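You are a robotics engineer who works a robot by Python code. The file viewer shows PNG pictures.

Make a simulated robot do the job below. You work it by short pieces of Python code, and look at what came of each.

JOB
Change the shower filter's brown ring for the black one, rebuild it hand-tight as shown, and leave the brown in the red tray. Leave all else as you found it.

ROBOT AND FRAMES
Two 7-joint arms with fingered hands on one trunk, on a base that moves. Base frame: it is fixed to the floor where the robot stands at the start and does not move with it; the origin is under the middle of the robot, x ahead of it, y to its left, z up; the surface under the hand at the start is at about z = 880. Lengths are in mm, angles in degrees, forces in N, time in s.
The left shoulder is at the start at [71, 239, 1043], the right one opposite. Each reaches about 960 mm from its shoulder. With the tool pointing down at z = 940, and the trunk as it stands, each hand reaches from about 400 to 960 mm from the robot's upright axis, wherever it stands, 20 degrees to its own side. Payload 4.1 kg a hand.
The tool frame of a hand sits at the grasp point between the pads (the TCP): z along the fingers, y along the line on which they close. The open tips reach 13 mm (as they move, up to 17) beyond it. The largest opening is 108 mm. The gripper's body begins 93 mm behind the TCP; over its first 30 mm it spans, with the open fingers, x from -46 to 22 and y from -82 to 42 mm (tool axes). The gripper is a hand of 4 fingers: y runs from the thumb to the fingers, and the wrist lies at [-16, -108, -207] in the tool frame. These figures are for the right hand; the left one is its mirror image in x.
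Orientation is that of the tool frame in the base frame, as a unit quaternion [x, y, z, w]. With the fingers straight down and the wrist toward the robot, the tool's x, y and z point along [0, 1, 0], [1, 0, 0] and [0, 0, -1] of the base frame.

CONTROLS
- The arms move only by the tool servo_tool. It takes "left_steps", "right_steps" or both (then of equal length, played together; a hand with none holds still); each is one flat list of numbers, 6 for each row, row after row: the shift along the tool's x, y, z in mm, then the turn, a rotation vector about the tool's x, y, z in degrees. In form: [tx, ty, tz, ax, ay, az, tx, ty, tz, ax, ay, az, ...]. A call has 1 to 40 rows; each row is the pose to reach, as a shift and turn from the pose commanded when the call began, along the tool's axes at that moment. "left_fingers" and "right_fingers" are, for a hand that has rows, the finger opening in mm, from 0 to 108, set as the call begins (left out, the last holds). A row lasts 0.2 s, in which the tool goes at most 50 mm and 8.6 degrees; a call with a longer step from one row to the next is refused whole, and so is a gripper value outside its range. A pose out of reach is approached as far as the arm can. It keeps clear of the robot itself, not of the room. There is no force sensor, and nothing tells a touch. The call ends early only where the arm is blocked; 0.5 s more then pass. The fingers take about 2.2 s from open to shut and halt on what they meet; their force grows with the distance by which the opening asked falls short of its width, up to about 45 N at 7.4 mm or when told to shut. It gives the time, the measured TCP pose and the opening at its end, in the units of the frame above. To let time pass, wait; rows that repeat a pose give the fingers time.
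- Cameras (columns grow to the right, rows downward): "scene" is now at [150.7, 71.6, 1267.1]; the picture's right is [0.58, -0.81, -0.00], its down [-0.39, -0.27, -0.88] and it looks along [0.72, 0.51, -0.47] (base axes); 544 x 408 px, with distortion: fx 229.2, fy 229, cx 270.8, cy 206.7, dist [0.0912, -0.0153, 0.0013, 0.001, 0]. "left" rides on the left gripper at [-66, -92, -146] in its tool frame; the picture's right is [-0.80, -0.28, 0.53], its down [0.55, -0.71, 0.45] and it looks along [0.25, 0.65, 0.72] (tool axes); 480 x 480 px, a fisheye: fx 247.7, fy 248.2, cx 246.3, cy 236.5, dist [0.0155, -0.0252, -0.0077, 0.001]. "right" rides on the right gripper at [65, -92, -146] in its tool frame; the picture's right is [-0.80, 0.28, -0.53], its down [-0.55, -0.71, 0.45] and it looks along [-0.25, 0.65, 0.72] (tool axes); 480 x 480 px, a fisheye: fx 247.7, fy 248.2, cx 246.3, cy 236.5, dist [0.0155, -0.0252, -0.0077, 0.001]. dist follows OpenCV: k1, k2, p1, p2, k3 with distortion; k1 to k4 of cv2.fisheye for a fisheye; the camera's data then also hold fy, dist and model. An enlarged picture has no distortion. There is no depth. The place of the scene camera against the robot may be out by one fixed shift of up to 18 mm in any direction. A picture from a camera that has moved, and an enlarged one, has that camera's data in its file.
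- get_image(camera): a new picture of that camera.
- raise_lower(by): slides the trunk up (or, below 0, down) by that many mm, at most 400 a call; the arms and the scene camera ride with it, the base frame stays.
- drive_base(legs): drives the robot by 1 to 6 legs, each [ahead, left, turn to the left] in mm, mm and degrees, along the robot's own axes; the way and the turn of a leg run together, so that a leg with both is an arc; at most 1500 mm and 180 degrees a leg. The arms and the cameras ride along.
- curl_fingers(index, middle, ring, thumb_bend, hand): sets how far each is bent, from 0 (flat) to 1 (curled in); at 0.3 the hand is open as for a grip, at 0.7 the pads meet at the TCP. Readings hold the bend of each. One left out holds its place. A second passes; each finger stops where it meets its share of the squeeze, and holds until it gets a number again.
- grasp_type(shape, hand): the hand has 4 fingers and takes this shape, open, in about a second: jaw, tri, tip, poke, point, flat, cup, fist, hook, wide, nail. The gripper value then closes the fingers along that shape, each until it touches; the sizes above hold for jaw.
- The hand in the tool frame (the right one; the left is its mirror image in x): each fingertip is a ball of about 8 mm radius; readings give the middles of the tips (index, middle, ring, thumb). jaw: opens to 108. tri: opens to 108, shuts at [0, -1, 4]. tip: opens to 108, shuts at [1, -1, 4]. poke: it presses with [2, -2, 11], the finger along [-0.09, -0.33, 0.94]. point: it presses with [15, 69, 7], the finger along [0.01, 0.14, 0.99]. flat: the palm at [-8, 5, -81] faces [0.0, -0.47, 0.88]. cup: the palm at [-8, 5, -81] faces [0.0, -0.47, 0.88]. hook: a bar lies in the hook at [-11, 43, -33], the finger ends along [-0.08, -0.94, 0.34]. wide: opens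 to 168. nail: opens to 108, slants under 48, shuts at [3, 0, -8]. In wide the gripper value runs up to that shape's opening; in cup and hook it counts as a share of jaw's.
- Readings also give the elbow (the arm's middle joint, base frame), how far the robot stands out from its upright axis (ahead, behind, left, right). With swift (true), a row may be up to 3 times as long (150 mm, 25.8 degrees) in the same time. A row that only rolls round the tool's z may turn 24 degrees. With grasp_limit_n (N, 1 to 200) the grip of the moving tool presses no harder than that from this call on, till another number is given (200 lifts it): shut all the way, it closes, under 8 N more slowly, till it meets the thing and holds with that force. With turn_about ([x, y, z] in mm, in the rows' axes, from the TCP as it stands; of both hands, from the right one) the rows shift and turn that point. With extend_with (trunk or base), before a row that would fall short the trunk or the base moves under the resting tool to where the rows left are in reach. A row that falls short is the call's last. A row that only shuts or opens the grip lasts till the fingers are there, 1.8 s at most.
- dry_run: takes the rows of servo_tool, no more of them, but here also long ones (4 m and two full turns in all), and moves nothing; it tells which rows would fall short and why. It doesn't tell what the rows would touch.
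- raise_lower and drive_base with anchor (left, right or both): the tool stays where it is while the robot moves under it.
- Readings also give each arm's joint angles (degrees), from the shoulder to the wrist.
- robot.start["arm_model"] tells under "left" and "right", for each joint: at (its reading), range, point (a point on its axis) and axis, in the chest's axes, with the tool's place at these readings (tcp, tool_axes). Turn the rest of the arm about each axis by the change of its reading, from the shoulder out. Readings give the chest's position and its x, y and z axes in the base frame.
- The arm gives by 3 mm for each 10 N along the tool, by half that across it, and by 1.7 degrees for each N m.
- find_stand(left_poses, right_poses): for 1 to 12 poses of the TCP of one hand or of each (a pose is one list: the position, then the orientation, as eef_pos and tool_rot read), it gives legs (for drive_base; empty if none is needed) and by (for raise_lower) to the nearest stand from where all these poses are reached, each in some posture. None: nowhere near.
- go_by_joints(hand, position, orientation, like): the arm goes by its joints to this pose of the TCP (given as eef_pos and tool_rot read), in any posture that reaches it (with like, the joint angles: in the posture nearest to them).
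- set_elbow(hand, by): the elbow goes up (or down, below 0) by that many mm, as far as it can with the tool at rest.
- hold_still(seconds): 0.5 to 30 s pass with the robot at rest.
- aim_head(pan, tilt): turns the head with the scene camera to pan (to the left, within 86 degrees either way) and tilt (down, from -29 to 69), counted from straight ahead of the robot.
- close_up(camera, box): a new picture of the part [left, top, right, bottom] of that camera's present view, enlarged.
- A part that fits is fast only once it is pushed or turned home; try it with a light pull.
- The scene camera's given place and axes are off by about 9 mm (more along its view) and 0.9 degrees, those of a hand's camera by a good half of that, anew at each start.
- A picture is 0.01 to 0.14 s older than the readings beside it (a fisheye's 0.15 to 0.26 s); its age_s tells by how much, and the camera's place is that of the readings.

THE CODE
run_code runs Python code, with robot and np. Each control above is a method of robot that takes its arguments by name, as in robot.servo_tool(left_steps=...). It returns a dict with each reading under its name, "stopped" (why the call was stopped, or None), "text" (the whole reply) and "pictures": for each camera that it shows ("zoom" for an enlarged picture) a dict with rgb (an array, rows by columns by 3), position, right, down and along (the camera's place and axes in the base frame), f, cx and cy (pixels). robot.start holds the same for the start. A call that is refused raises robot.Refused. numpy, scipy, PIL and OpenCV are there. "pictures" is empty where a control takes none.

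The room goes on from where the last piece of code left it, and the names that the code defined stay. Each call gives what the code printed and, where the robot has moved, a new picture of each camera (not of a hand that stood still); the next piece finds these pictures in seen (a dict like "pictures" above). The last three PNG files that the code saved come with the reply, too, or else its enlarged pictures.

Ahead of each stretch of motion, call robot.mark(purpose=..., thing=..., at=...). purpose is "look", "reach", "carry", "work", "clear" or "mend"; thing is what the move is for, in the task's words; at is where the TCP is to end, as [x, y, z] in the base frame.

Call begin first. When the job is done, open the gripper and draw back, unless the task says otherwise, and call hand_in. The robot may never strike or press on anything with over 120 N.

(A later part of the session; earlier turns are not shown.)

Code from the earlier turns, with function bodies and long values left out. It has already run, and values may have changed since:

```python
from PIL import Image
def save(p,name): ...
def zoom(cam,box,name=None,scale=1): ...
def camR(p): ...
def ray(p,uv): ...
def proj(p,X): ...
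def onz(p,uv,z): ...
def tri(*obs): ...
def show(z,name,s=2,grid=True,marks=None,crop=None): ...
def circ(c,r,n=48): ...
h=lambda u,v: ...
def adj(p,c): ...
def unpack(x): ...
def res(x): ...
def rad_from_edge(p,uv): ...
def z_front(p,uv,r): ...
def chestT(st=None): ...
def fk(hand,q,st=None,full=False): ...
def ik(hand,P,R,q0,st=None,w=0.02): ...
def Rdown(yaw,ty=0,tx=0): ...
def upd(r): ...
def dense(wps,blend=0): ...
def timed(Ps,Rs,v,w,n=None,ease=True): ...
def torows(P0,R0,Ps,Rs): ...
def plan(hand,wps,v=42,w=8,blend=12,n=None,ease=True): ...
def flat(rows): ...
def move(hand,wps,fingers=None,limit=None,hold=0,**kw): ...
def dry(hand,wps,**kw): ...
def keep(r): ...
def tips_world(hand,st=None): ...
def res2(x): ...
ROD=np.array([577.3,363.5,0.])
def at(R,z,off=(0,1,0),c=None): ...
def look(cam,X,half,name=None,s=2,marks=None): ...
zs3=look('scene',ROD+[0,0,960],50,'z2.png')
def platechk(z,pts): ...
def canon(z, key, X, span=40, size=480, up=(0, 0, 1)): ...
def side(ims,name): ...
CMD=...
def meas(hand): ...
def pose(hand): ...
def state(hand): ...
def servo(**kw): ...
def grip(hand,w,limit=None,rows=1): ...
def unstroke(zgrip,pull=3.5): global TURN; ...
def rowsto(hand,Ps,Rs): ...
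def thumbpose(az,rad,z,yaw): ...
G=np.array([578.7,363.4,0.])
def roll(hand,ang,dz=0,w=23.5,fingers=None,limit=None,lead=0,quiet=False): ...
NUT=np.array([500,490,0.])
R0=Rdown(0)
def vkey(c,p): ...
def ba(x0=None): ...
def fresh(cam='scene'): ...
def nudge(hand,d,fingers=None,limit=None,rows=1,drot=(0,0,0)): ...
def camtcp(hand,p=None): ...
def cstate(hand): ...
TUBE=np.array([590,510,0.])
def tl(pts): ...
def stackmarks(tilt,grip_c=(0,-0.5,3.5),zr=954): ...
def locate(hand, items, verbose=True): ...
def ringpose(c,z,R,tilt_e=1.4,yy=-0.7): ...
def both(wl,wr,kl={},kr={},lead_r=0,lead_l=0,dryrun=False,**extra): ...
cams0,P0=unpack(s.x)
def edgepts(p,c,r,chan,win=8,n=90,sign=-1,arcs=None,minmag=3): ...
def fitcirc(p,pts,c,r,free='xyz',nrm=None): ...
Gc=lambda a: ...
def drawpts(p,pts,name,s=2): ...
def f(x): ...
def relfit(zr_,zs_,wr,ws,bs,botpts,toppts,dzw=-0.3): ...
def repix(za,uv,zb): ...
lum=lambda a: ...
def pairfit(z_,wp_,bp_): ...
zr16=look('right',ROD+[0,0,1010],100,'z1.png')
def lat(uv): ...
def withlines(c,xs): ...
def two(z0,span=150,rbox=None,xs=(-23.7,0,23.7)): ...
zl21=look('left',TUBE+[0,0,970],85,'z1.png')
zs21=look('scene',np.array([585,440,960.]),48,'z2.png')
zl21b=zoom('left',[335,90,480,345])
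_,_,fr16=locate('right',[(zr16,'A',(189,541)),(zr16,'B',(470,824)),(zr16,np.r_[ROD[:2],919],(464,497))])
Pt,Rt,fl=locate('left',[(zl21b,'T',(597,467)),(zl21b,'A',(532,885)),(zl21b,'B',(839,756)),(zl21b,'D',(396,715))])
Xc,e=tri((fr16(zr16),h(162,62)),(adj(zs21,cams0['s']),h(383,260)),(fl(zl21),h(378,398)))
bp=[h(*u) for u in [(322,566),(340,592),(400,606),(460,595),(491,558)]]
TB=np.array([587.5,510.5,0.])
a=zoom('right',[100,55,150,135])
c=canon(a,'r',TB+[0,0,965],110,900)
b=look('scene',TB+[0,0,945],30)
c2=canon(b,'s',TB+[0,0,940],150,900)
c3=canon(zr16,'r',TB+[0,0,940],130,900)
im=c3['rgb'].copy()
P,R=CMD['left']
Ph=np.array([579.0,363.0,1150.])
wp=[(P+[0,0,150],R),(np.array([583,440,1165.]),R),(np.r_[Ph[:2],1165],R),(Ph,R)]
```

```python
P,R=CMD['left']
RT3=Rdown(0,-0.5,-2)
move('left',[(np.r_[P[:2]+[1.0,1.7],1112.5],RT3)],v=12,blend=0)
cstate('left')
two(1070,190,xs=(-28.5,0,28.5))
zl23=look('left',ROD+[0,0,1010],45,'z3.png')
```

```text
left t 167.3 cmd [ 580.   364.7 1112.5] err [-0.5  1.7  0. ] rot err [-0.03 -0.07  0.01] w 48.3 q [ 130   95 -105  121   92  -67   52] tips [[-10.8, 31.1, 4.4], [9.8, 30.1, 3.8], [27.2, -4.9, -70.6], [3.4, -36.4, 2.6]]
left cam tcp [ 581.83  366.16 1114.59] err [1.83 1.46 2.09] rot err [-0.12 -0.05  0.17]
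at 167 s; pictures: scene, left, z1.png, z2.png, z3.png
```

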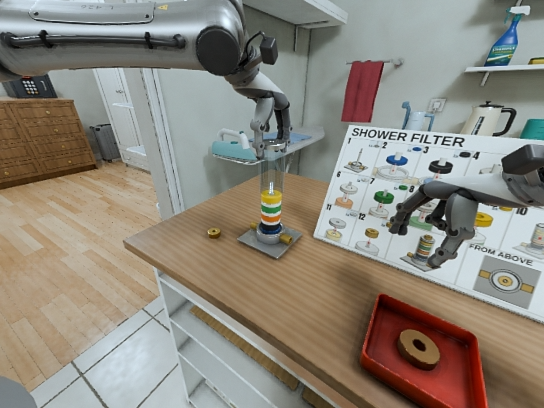

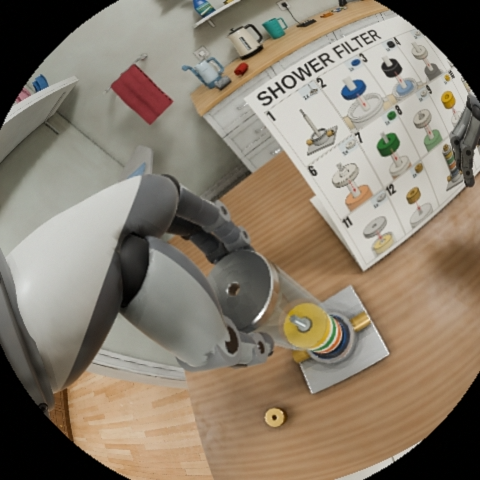

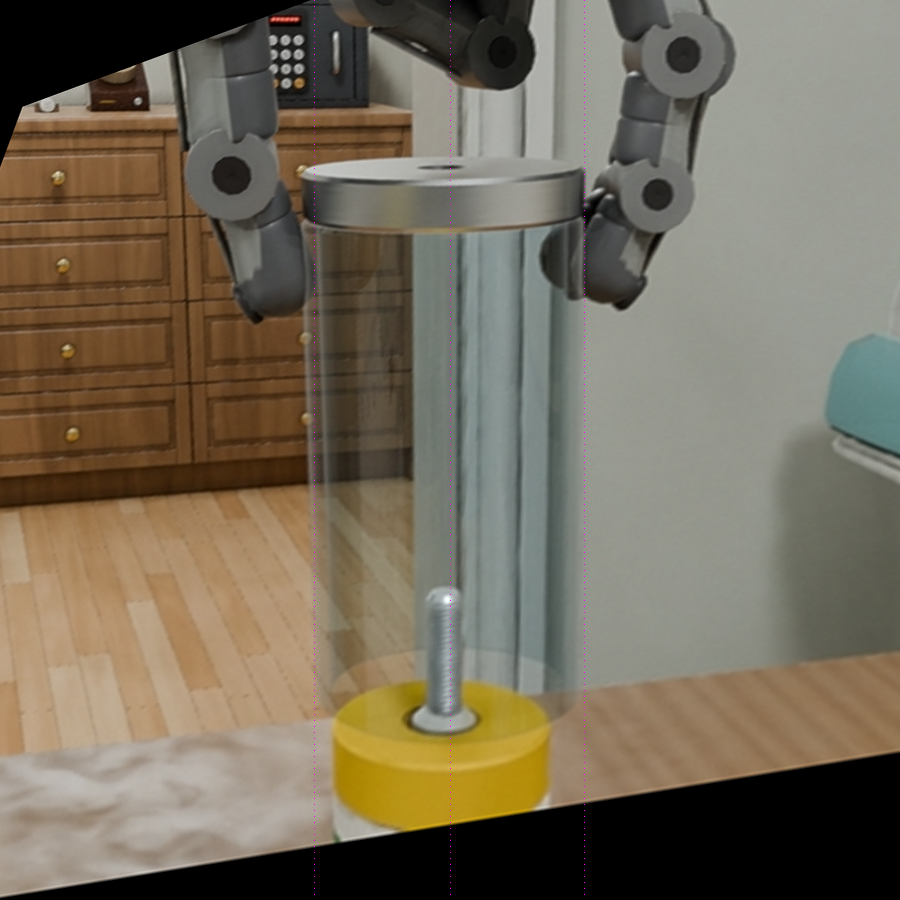

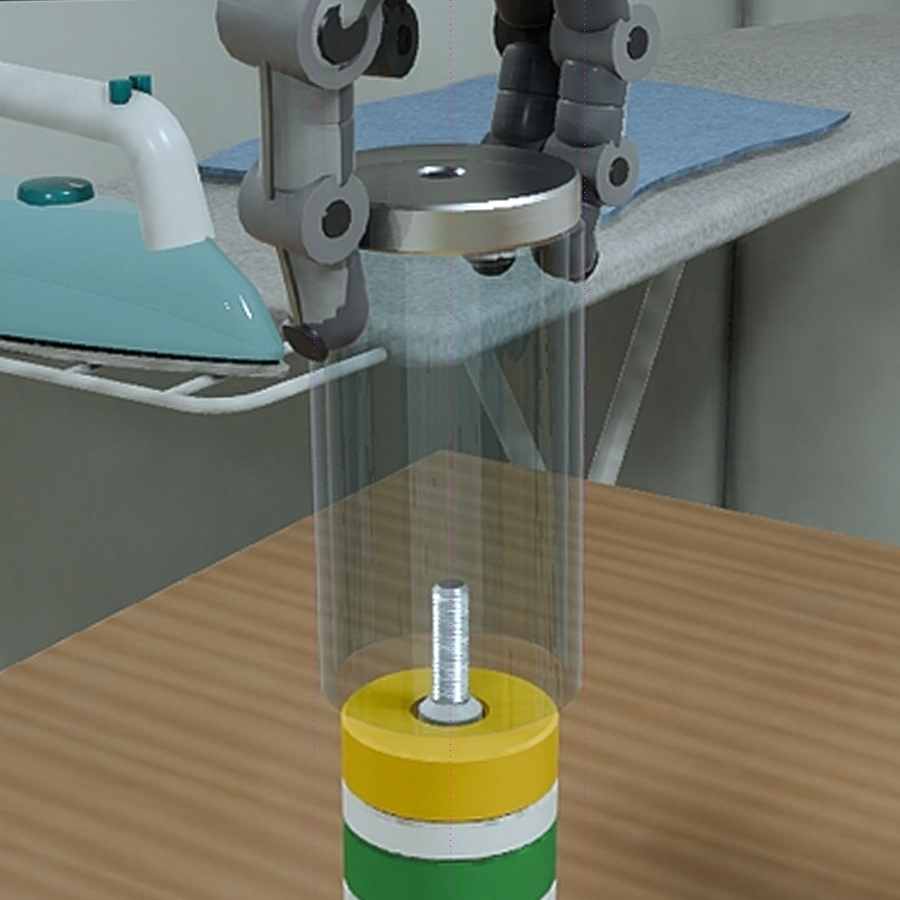

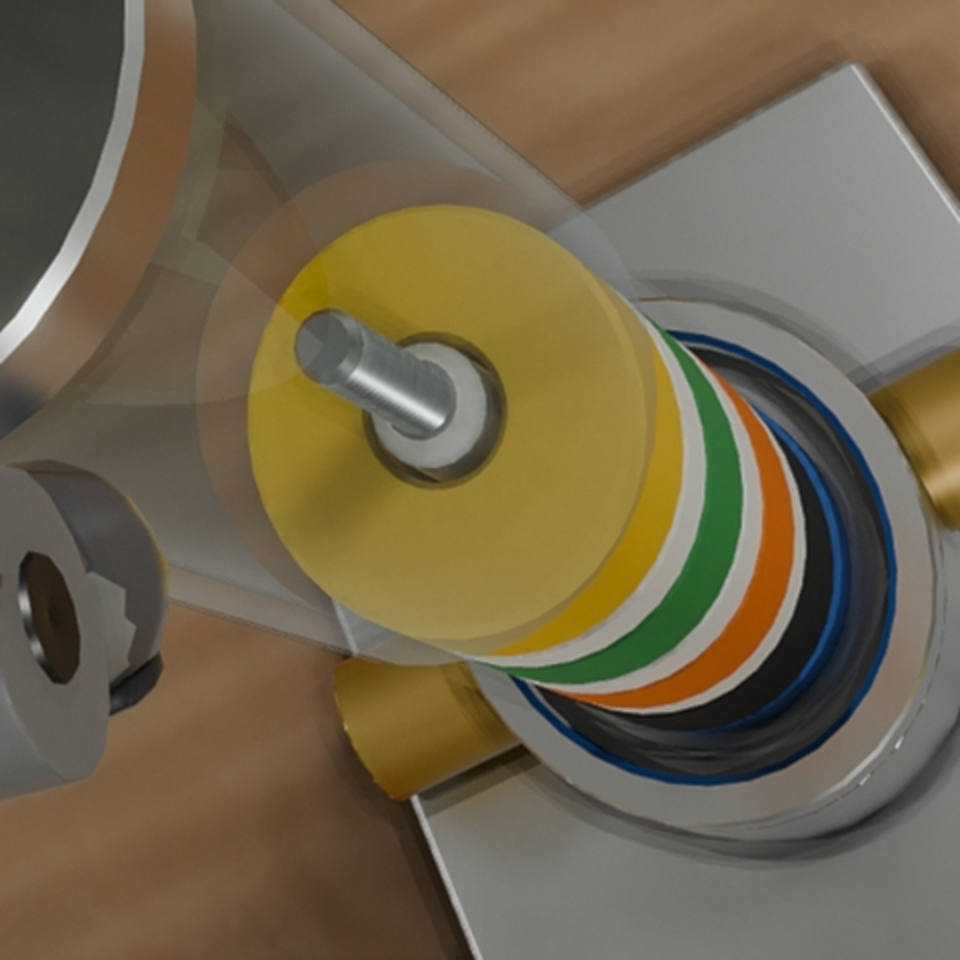

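```python
P,R=CMD['left']
RT4=Rdown(0,0.7,-2)
P1=P+[-0.3,-2.0,0]
move('left',[(P1+[0,0,-3],RT4),(P1+[0,0,-30],RT4)],v=6,blend=0)
cstate('left')
two(1045,170,xs=(-28.5,0,28.5))
zl24=look('left',ROD+[0,0,1000],60,'z3.png')
```

```text
left t 169.2 cmd [ 579.7  362.7 1082.5] err [ 0.8 -0.1  1.2] rot err [-0.11 -0.21 -0.02] w 48.3 q [ 127   96 -106  124   88  -65   55] tips [[-10.8, 31.1, 4.4], [9.8, 30.1, 3.8], [27.2, -4.9, -70.6], [3.4, -36.4, 2.6]]
left cam tcp [ 580.71  364.52 1082.83] err [1.01 1.82 0.33] rot err [-0.1  -0.22  0.1 ]
at 169 s; pictures: scene, left, z1.png, z2.png, z3.png
```

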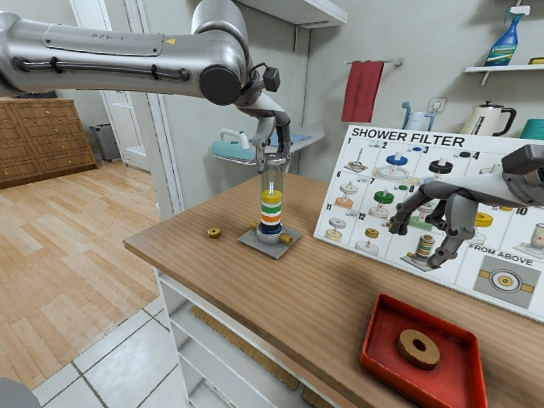

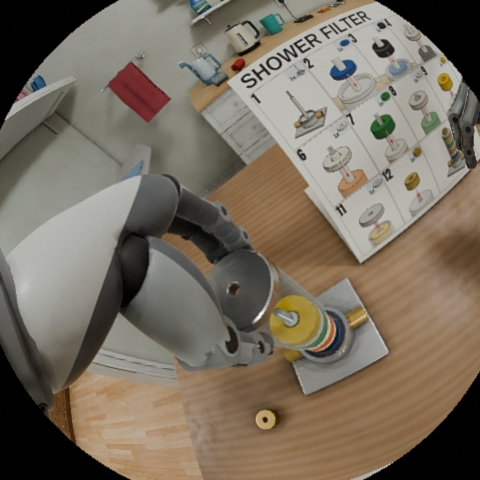

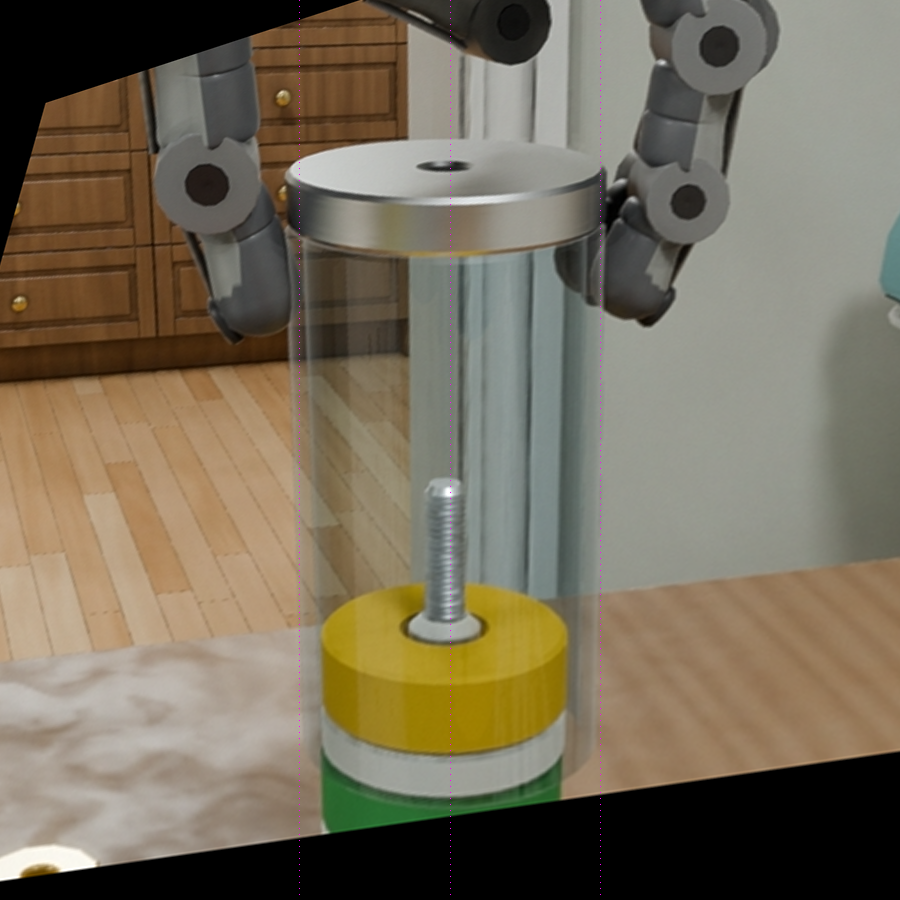

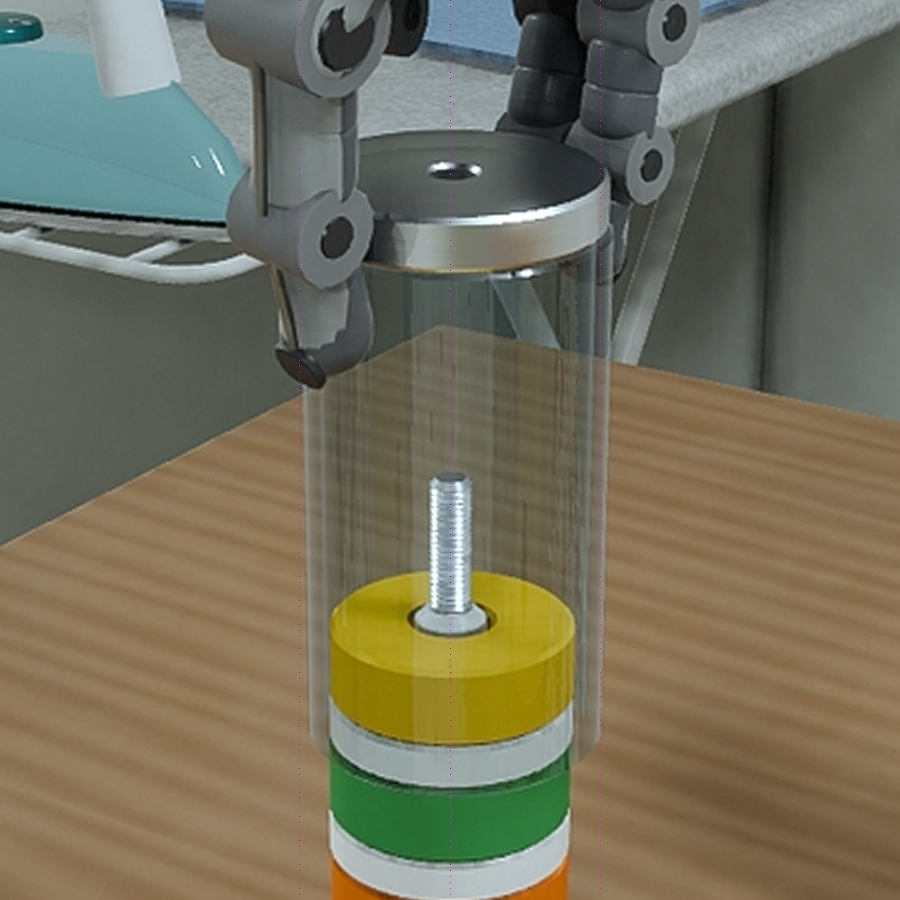

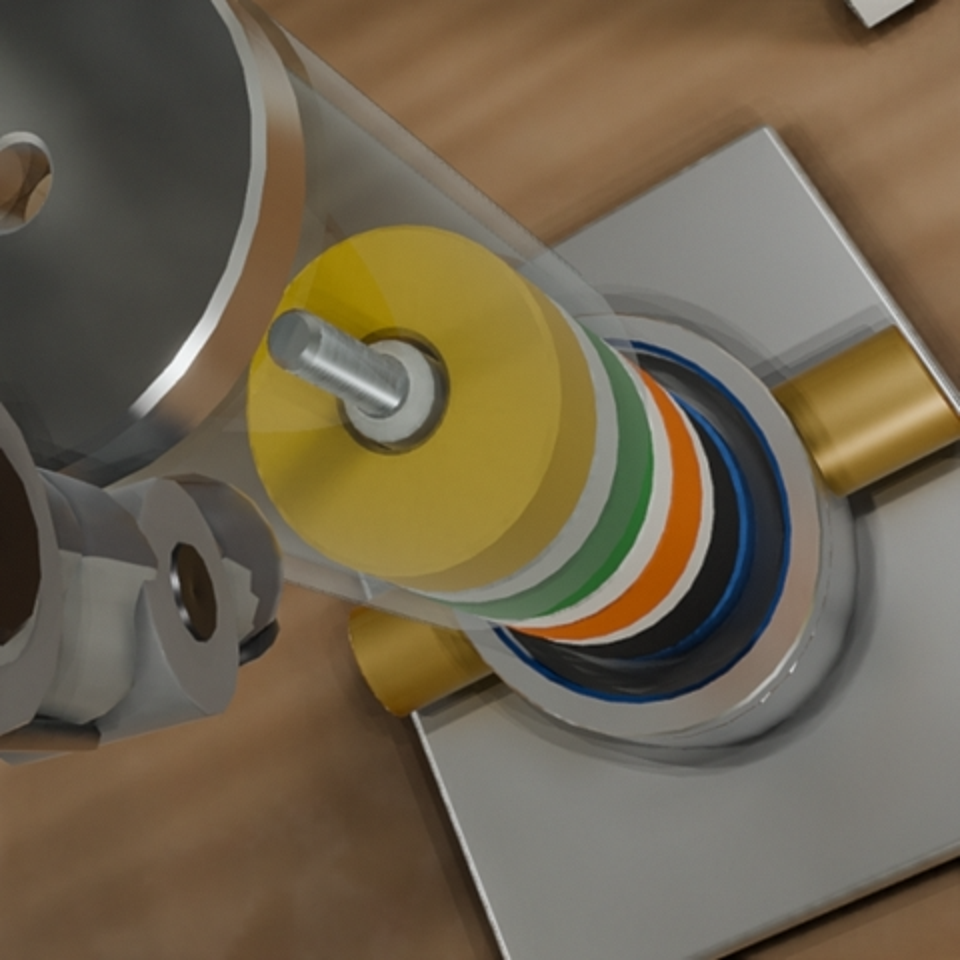

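```python
P,R=CMD['left']
move('left',[(P+[-0.2,0.6,-6],R),(np.r_[P[:2]+[-0.2,0.6],1036],R)],v=8,blend=0)
cstate('left')
two(985,170,xs=(-28.5,0,28.5))
zl25=look('left',ROD+[0,0,1000],80,'z3.png')
```

```text
left t 171.3 cmd [ 579.5  363.3 1036. ] err [0.8 1.2 0.3] rot err [-0.11 -0.21 -0.02] w 48.3 q [ 124   97 -110  128   80  -60   59] tips [[-10.8, 31.1, 4.4], [9.1, 29.4, 5.1], [27.2, -4.9, -70.6], [3.4, -36.4, 2.6]]
left cam tcp [ 579.8   364.95 1035.43] err [ 0.3   1.65 -0.57] rot err [-0.07 -0.34  0.07]
at 171 s; pictures: scene, left, z1.png, z2.png, z3.png
```

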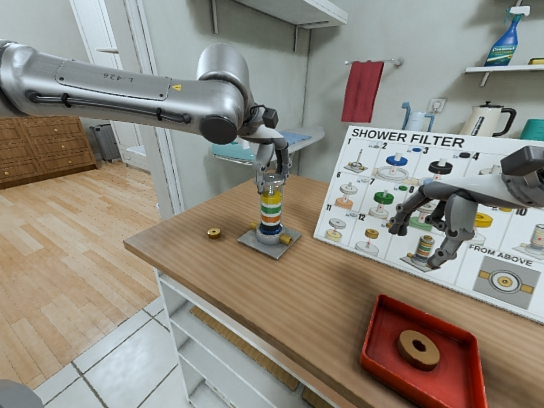

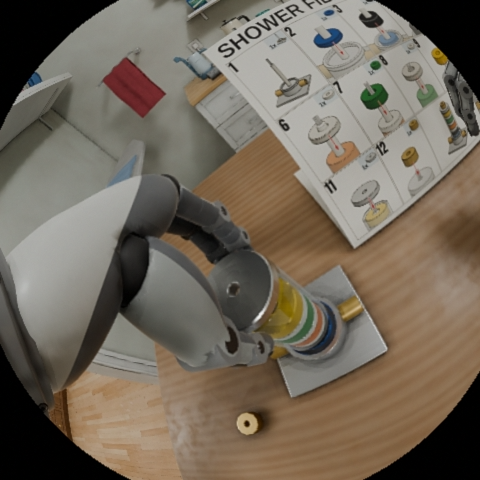

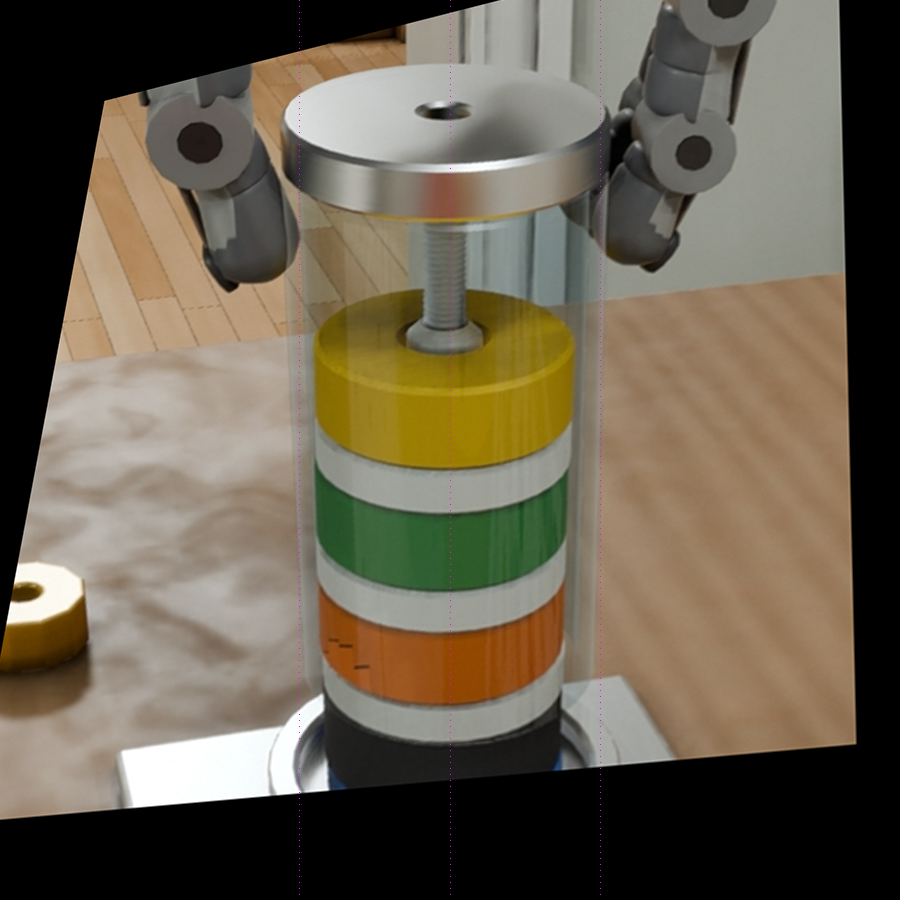

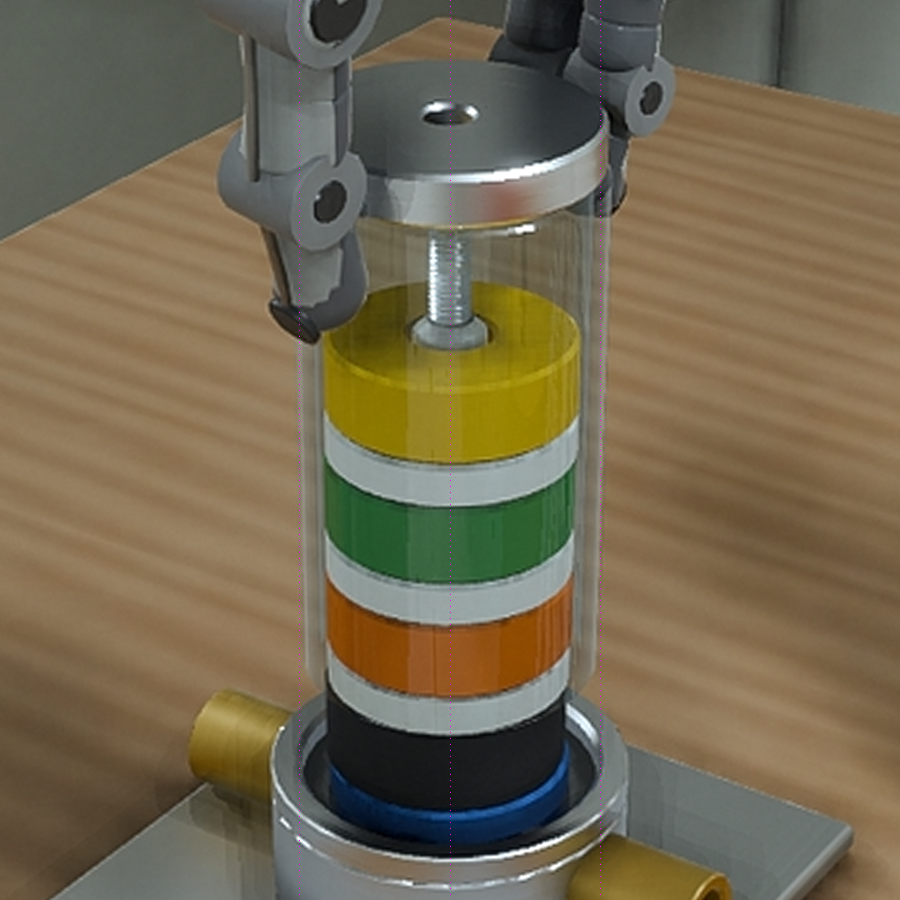

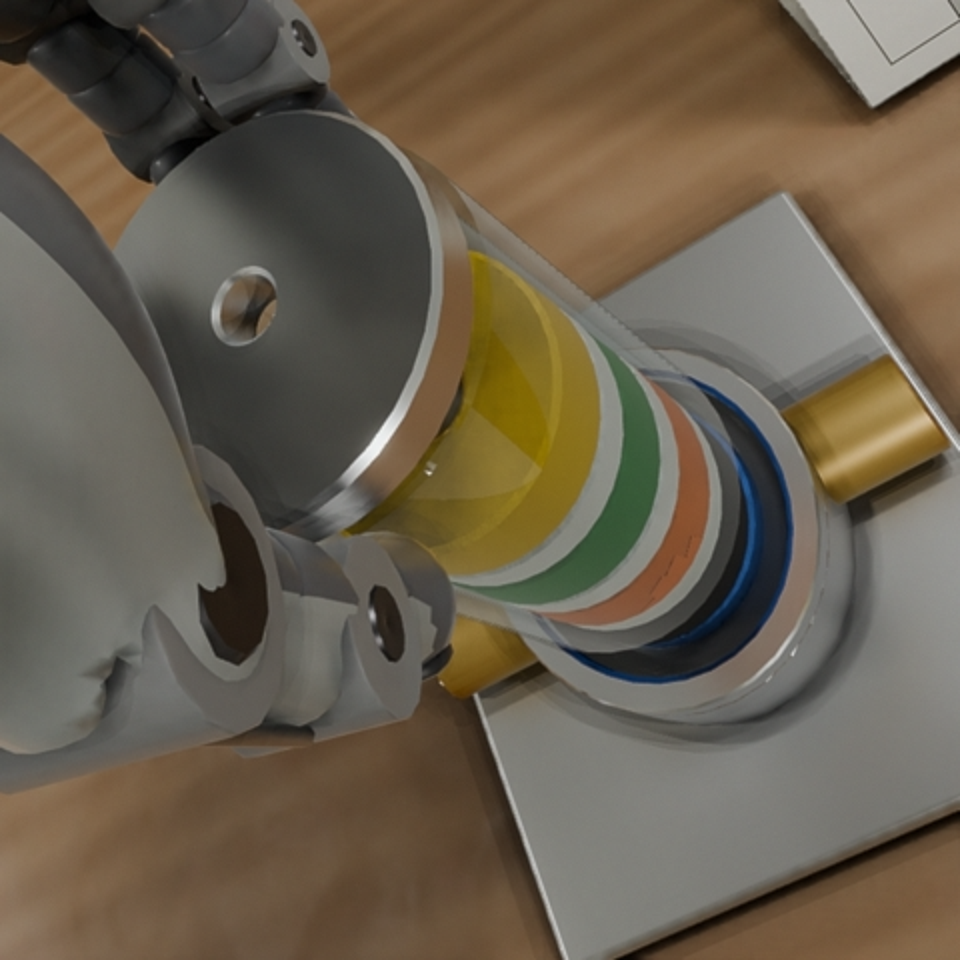

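```python
P,R=CMD['left']
robot.mark(purpose='carry',thing='clear tube with its cap',at=[579.5,363.3,1008])
move('left',[(np.r_[P[:2]+[-0.1,0],1008.2],R)],v=5,blend=0)
cstate('left')
cr,cs=two(975,170,xs=(-28.5,0,28.5))
ref=canon(zs3,'s',ROD+[0,0,975],170,900)
Image.fromarray(np.concatenate([ref['rgb'][:,200:700],cs['rgb'][:,200:700]],1)).save('z2.png')
zl26=look('left',ROD+[0,0,1000],80,'z3.png')
```

```text
left t 173.4 cmd [ 579.4  363.3 1008.2] err [ 1.1  0.6 -0.2] rot err [-0.11 -0.21 -0.02] w 48.8 q [ 120   97 -111  130   76  -58   62] tips [[-10.8, 31.1, 4.4], [8.5, 29.5, 4.1], [27.2, -4.9, -70.6], [3.4, -36.4, 2.6]]
left cam tcp [ 580.53  365.74 1009.42] err [1.13 2.44 1.22] rot err [-0.16 -0.23  0.07]
at 173 s; pictures: scene, left, z1.png, z2.png, z3.png
```

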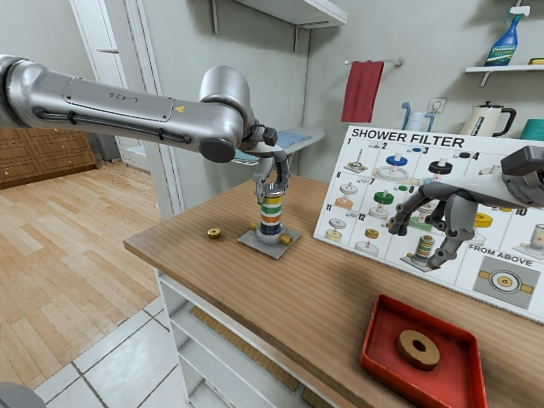

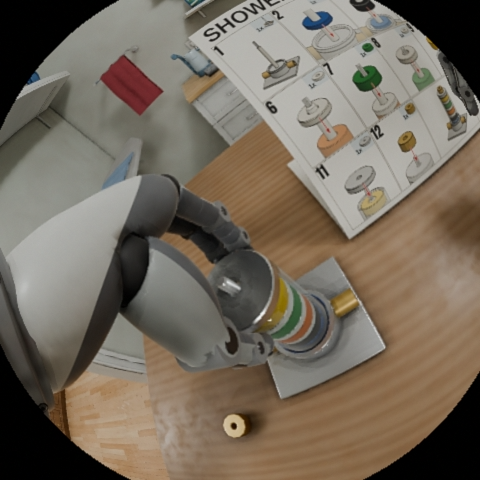

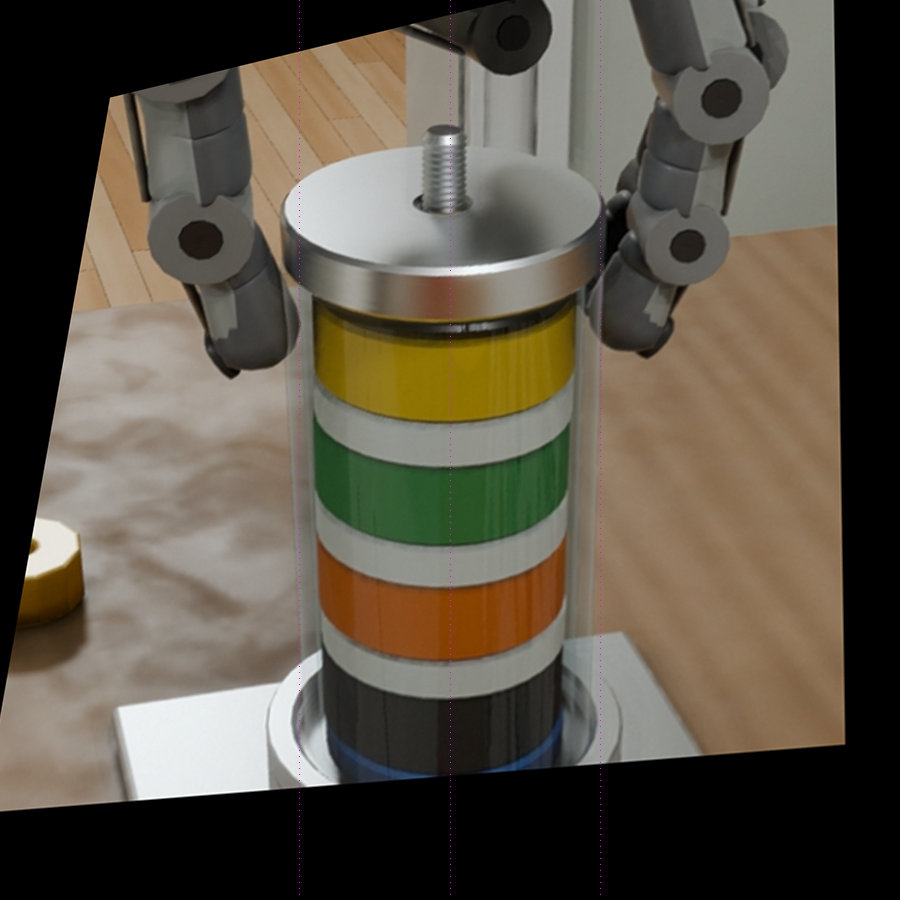

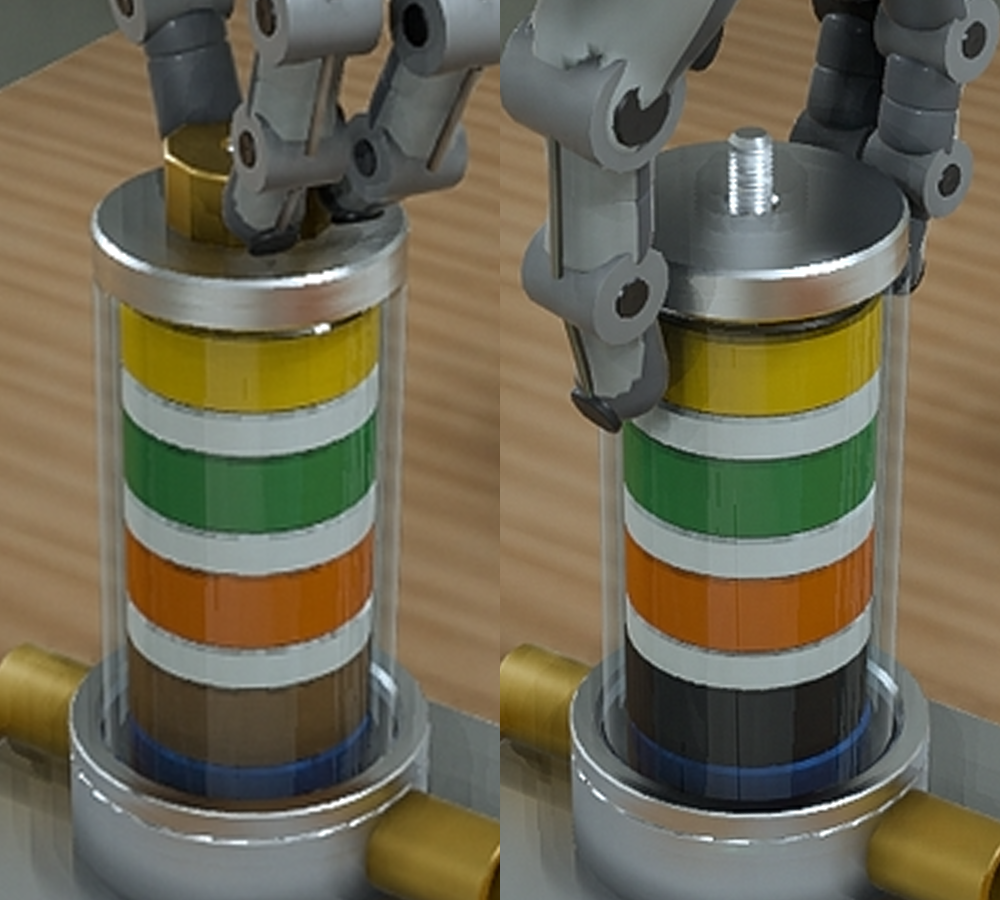

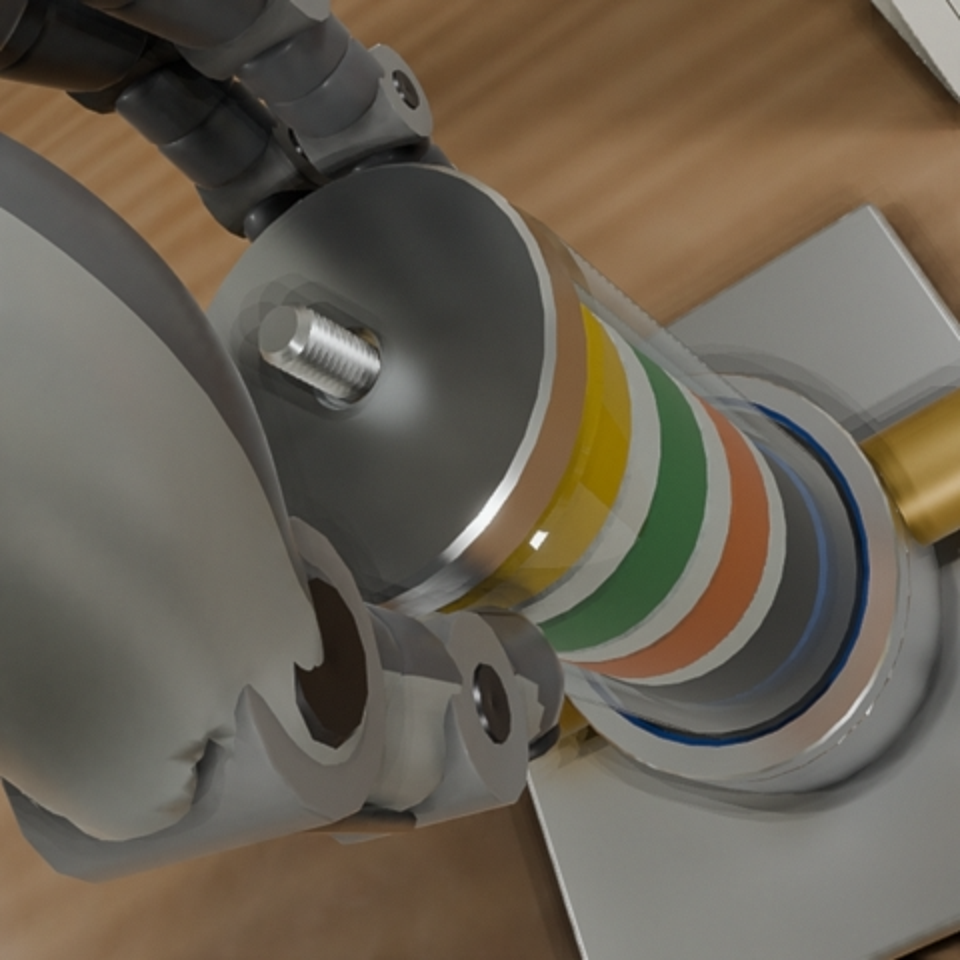

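```python
P,R=CMD['left']
move('left',[(P+[0,0,-2.3],R)],v=4,blend=0)
robot.mark(purpose='clear',thing='clear tube with its cap',at=[579,363,1060])
grip('left',76)
P,R=CMD['left']
RN=Rdown(0,0,-1)
Pn=NUT+[0,0,895.8]
robot.mark(purpose='reach',thing='brass nut',at=list(Pn))
move('left',[(P+[0,0,56],R),(np.array([545,440,1058.]),RN),(NUT+[0,0,990],RN),(Pn,RN)],blend=9,v=lambda p:40 if p[2]>930 else 20)
cstate('left')
zl27=look('left',NUT+[0,0,895],65,'z1.png')
cs=canon(look('scene',ROD+[0,0,975],42),'s',ROD+[0,0,975],170,900)
Image.fromarray(np.concatenate([ref['rgb'][:,200:700],cs['rgb'][:,200:700]],1)).save('z2.png')
zs27=look('scene',NUT+[0,0,895],22,'z3.png')
```

```text
left t 174.3 cmd [ 579.4  363.3 1005.9] err [ 1.1 -0.4  2. ] rot err [-0.11 -0.21 -0.02] w 49.0 q [ 120   97 -111  130   76  -57   62] tips [[-8.8, 31.3, 4.2], [10.0, 30.7, 3.8], [27.2, -4.9, -70.6], [3.4, -36.4, 2.6]]
left t 175.8 cmd [ 579.4  363.3 1005.9] err [ 1.  -0.2  1.8] rot err [-0.11 -0.21 -0.02] w 77.5 q [ 120   97 -111  130   76  -57   62] tips [[-10.3, 46.5, 5.5], [8.6, 44.1, 4.6], [26.8, -7.6, -60.7], [4.9, -45.6, 2.8]]
left t 178.6 cmd [500.  490.  895.8] err [-0.5 -0.1  0.7] rot err [-0.22 -0.24  0.08] w 77.4 q [ 113  117 -123  133   66  -45   47] tips [[-10.3, 46.5, 5.5], [9.3, 44.4, 4.2], [27.0, -8.7, -60.5], [4.9, -45.6, 2.8]]
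left cam tcp [500.47 491.01 897.25] err [0.47 1.   1.45] rot err [-0.22 -0.03  0.25]
at 179 s; pictures: scene, left, z1.png, z2.png, z3.png
```

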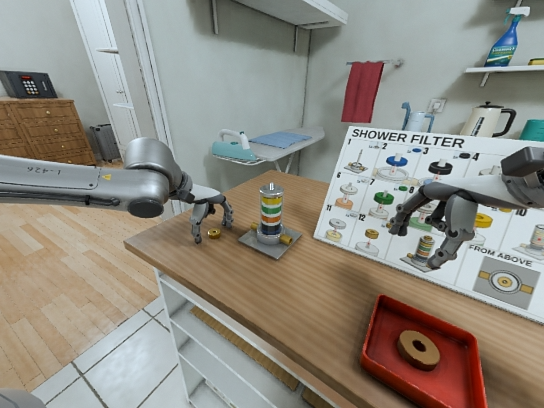

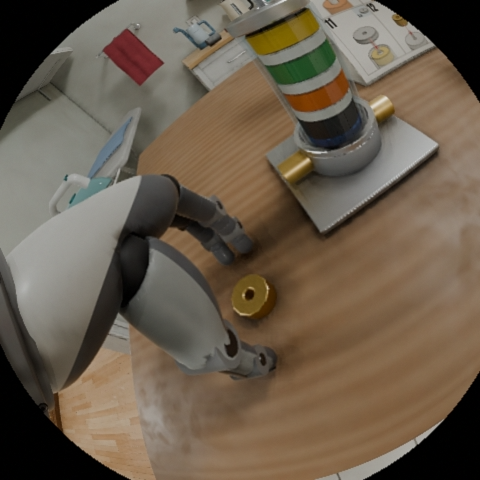

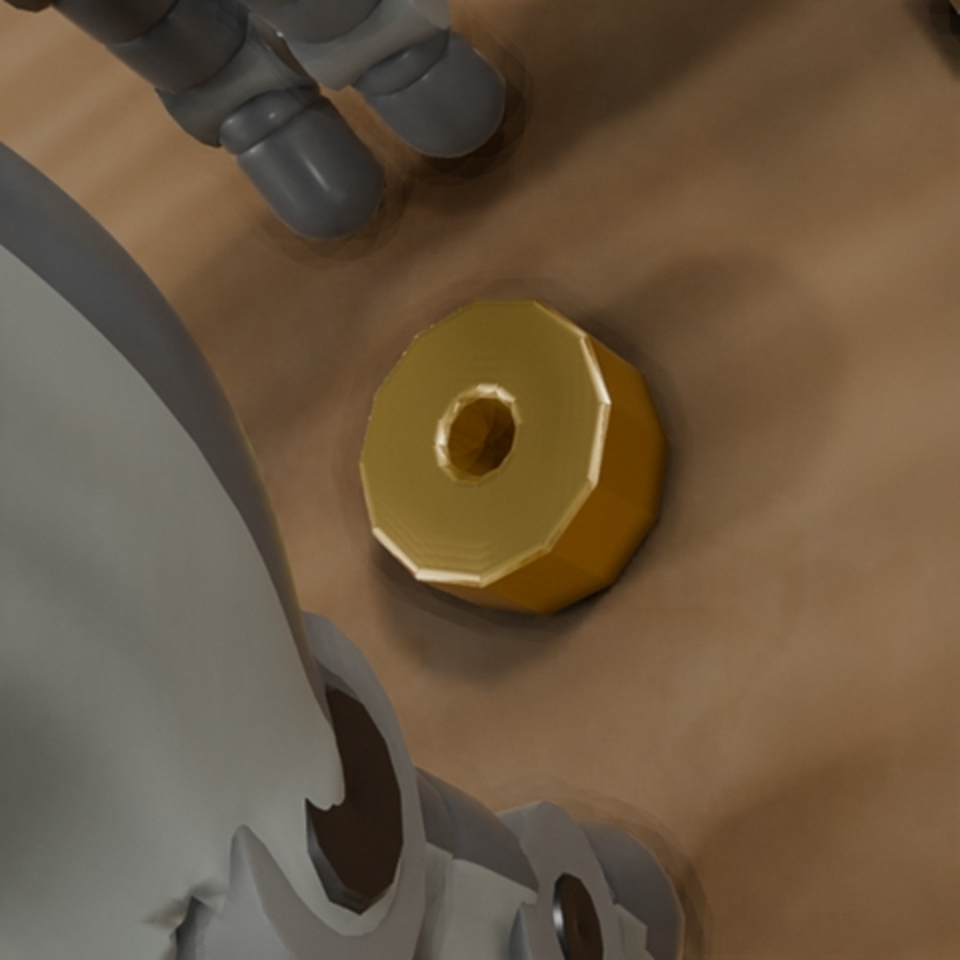

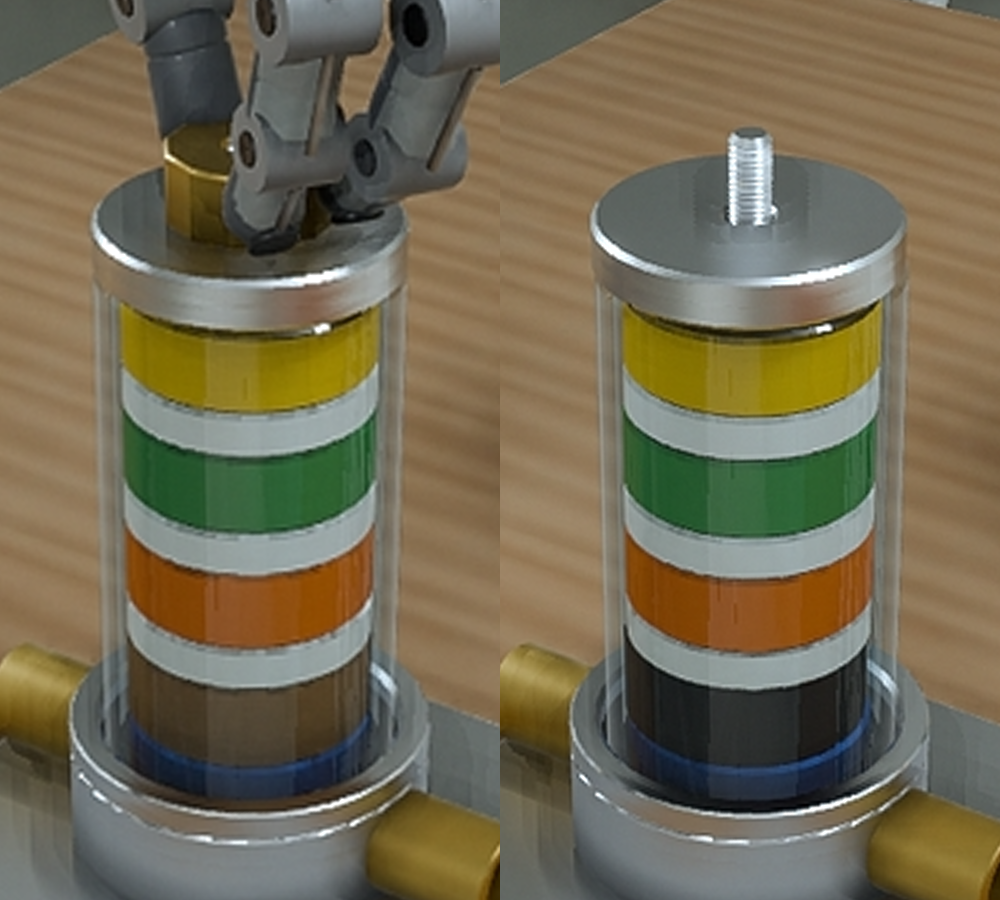

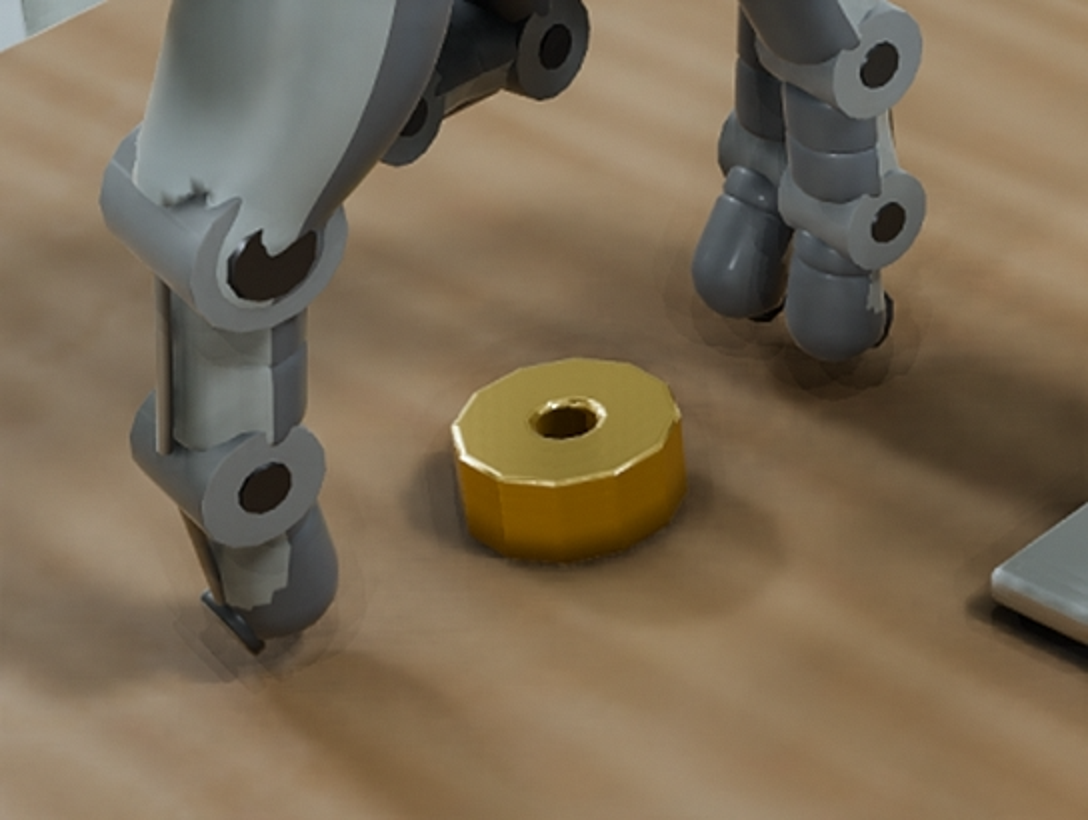

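```python
nudge('left',[0.3,-0.3,-0.6],fingers=0,limit=14,rows=9,drot=(1,0,0))
robot.mark(purpose='carry',thing='brass nut',at=[578.7,363.4,1044])
P,R=CMD['left'];print(np.round(R,3))
move('left',[(P+[0,0,100],R),(np.array([545,425,1072.]),R0),(G+[0,0,1072],R0),(G+[0,0,1060],R0)],blend=7,v=lambda p:40 if p[1]>380 else 18)
cstate('left')
two(1045,70,xs=(0,))
zl28=look('left',ROD+[0,0,1035],60,'z3.png')
```

```text
left t 180.8 cmd [500.3 489.7 895.2] err [1.4 0.1 1. ] rot err [-0.   -0.32  0.08] w 18.5 q [ 113  117 -123  133   68  -46   46] tips [[-9.9, 16.4, 5.3], [10.0, 16.5, 4.7], [27.0, -8.7, -60.5], [2.6, -25.6, 4.1]]
[[-0.  1. -0.]
 [ 1.  0. -0.]
 [-0. -0. -1.]]
left t 183.3 cmd [ 578.7  363.4 1060. ] err [2.  1.2 0.5] rot err [ 0.08 -0.08  0.  ] w 20.1 q [ 125   96 -107  124   88  -64   55] tips [[-9.9, 16.4, 5.3], [10.0, 16.5, 4.7], [27.6, -4.3, -70.6], [1.2, -22.8, 3.2]]
left cam tcp [ 581.74  365.39 1059.71] err [ 3.05  1.99 -0.29] rot err [ 0.04 -0.02  0.22]
at 183 s; pictures: scene, left, z1.png, z2.png, z3.png
```

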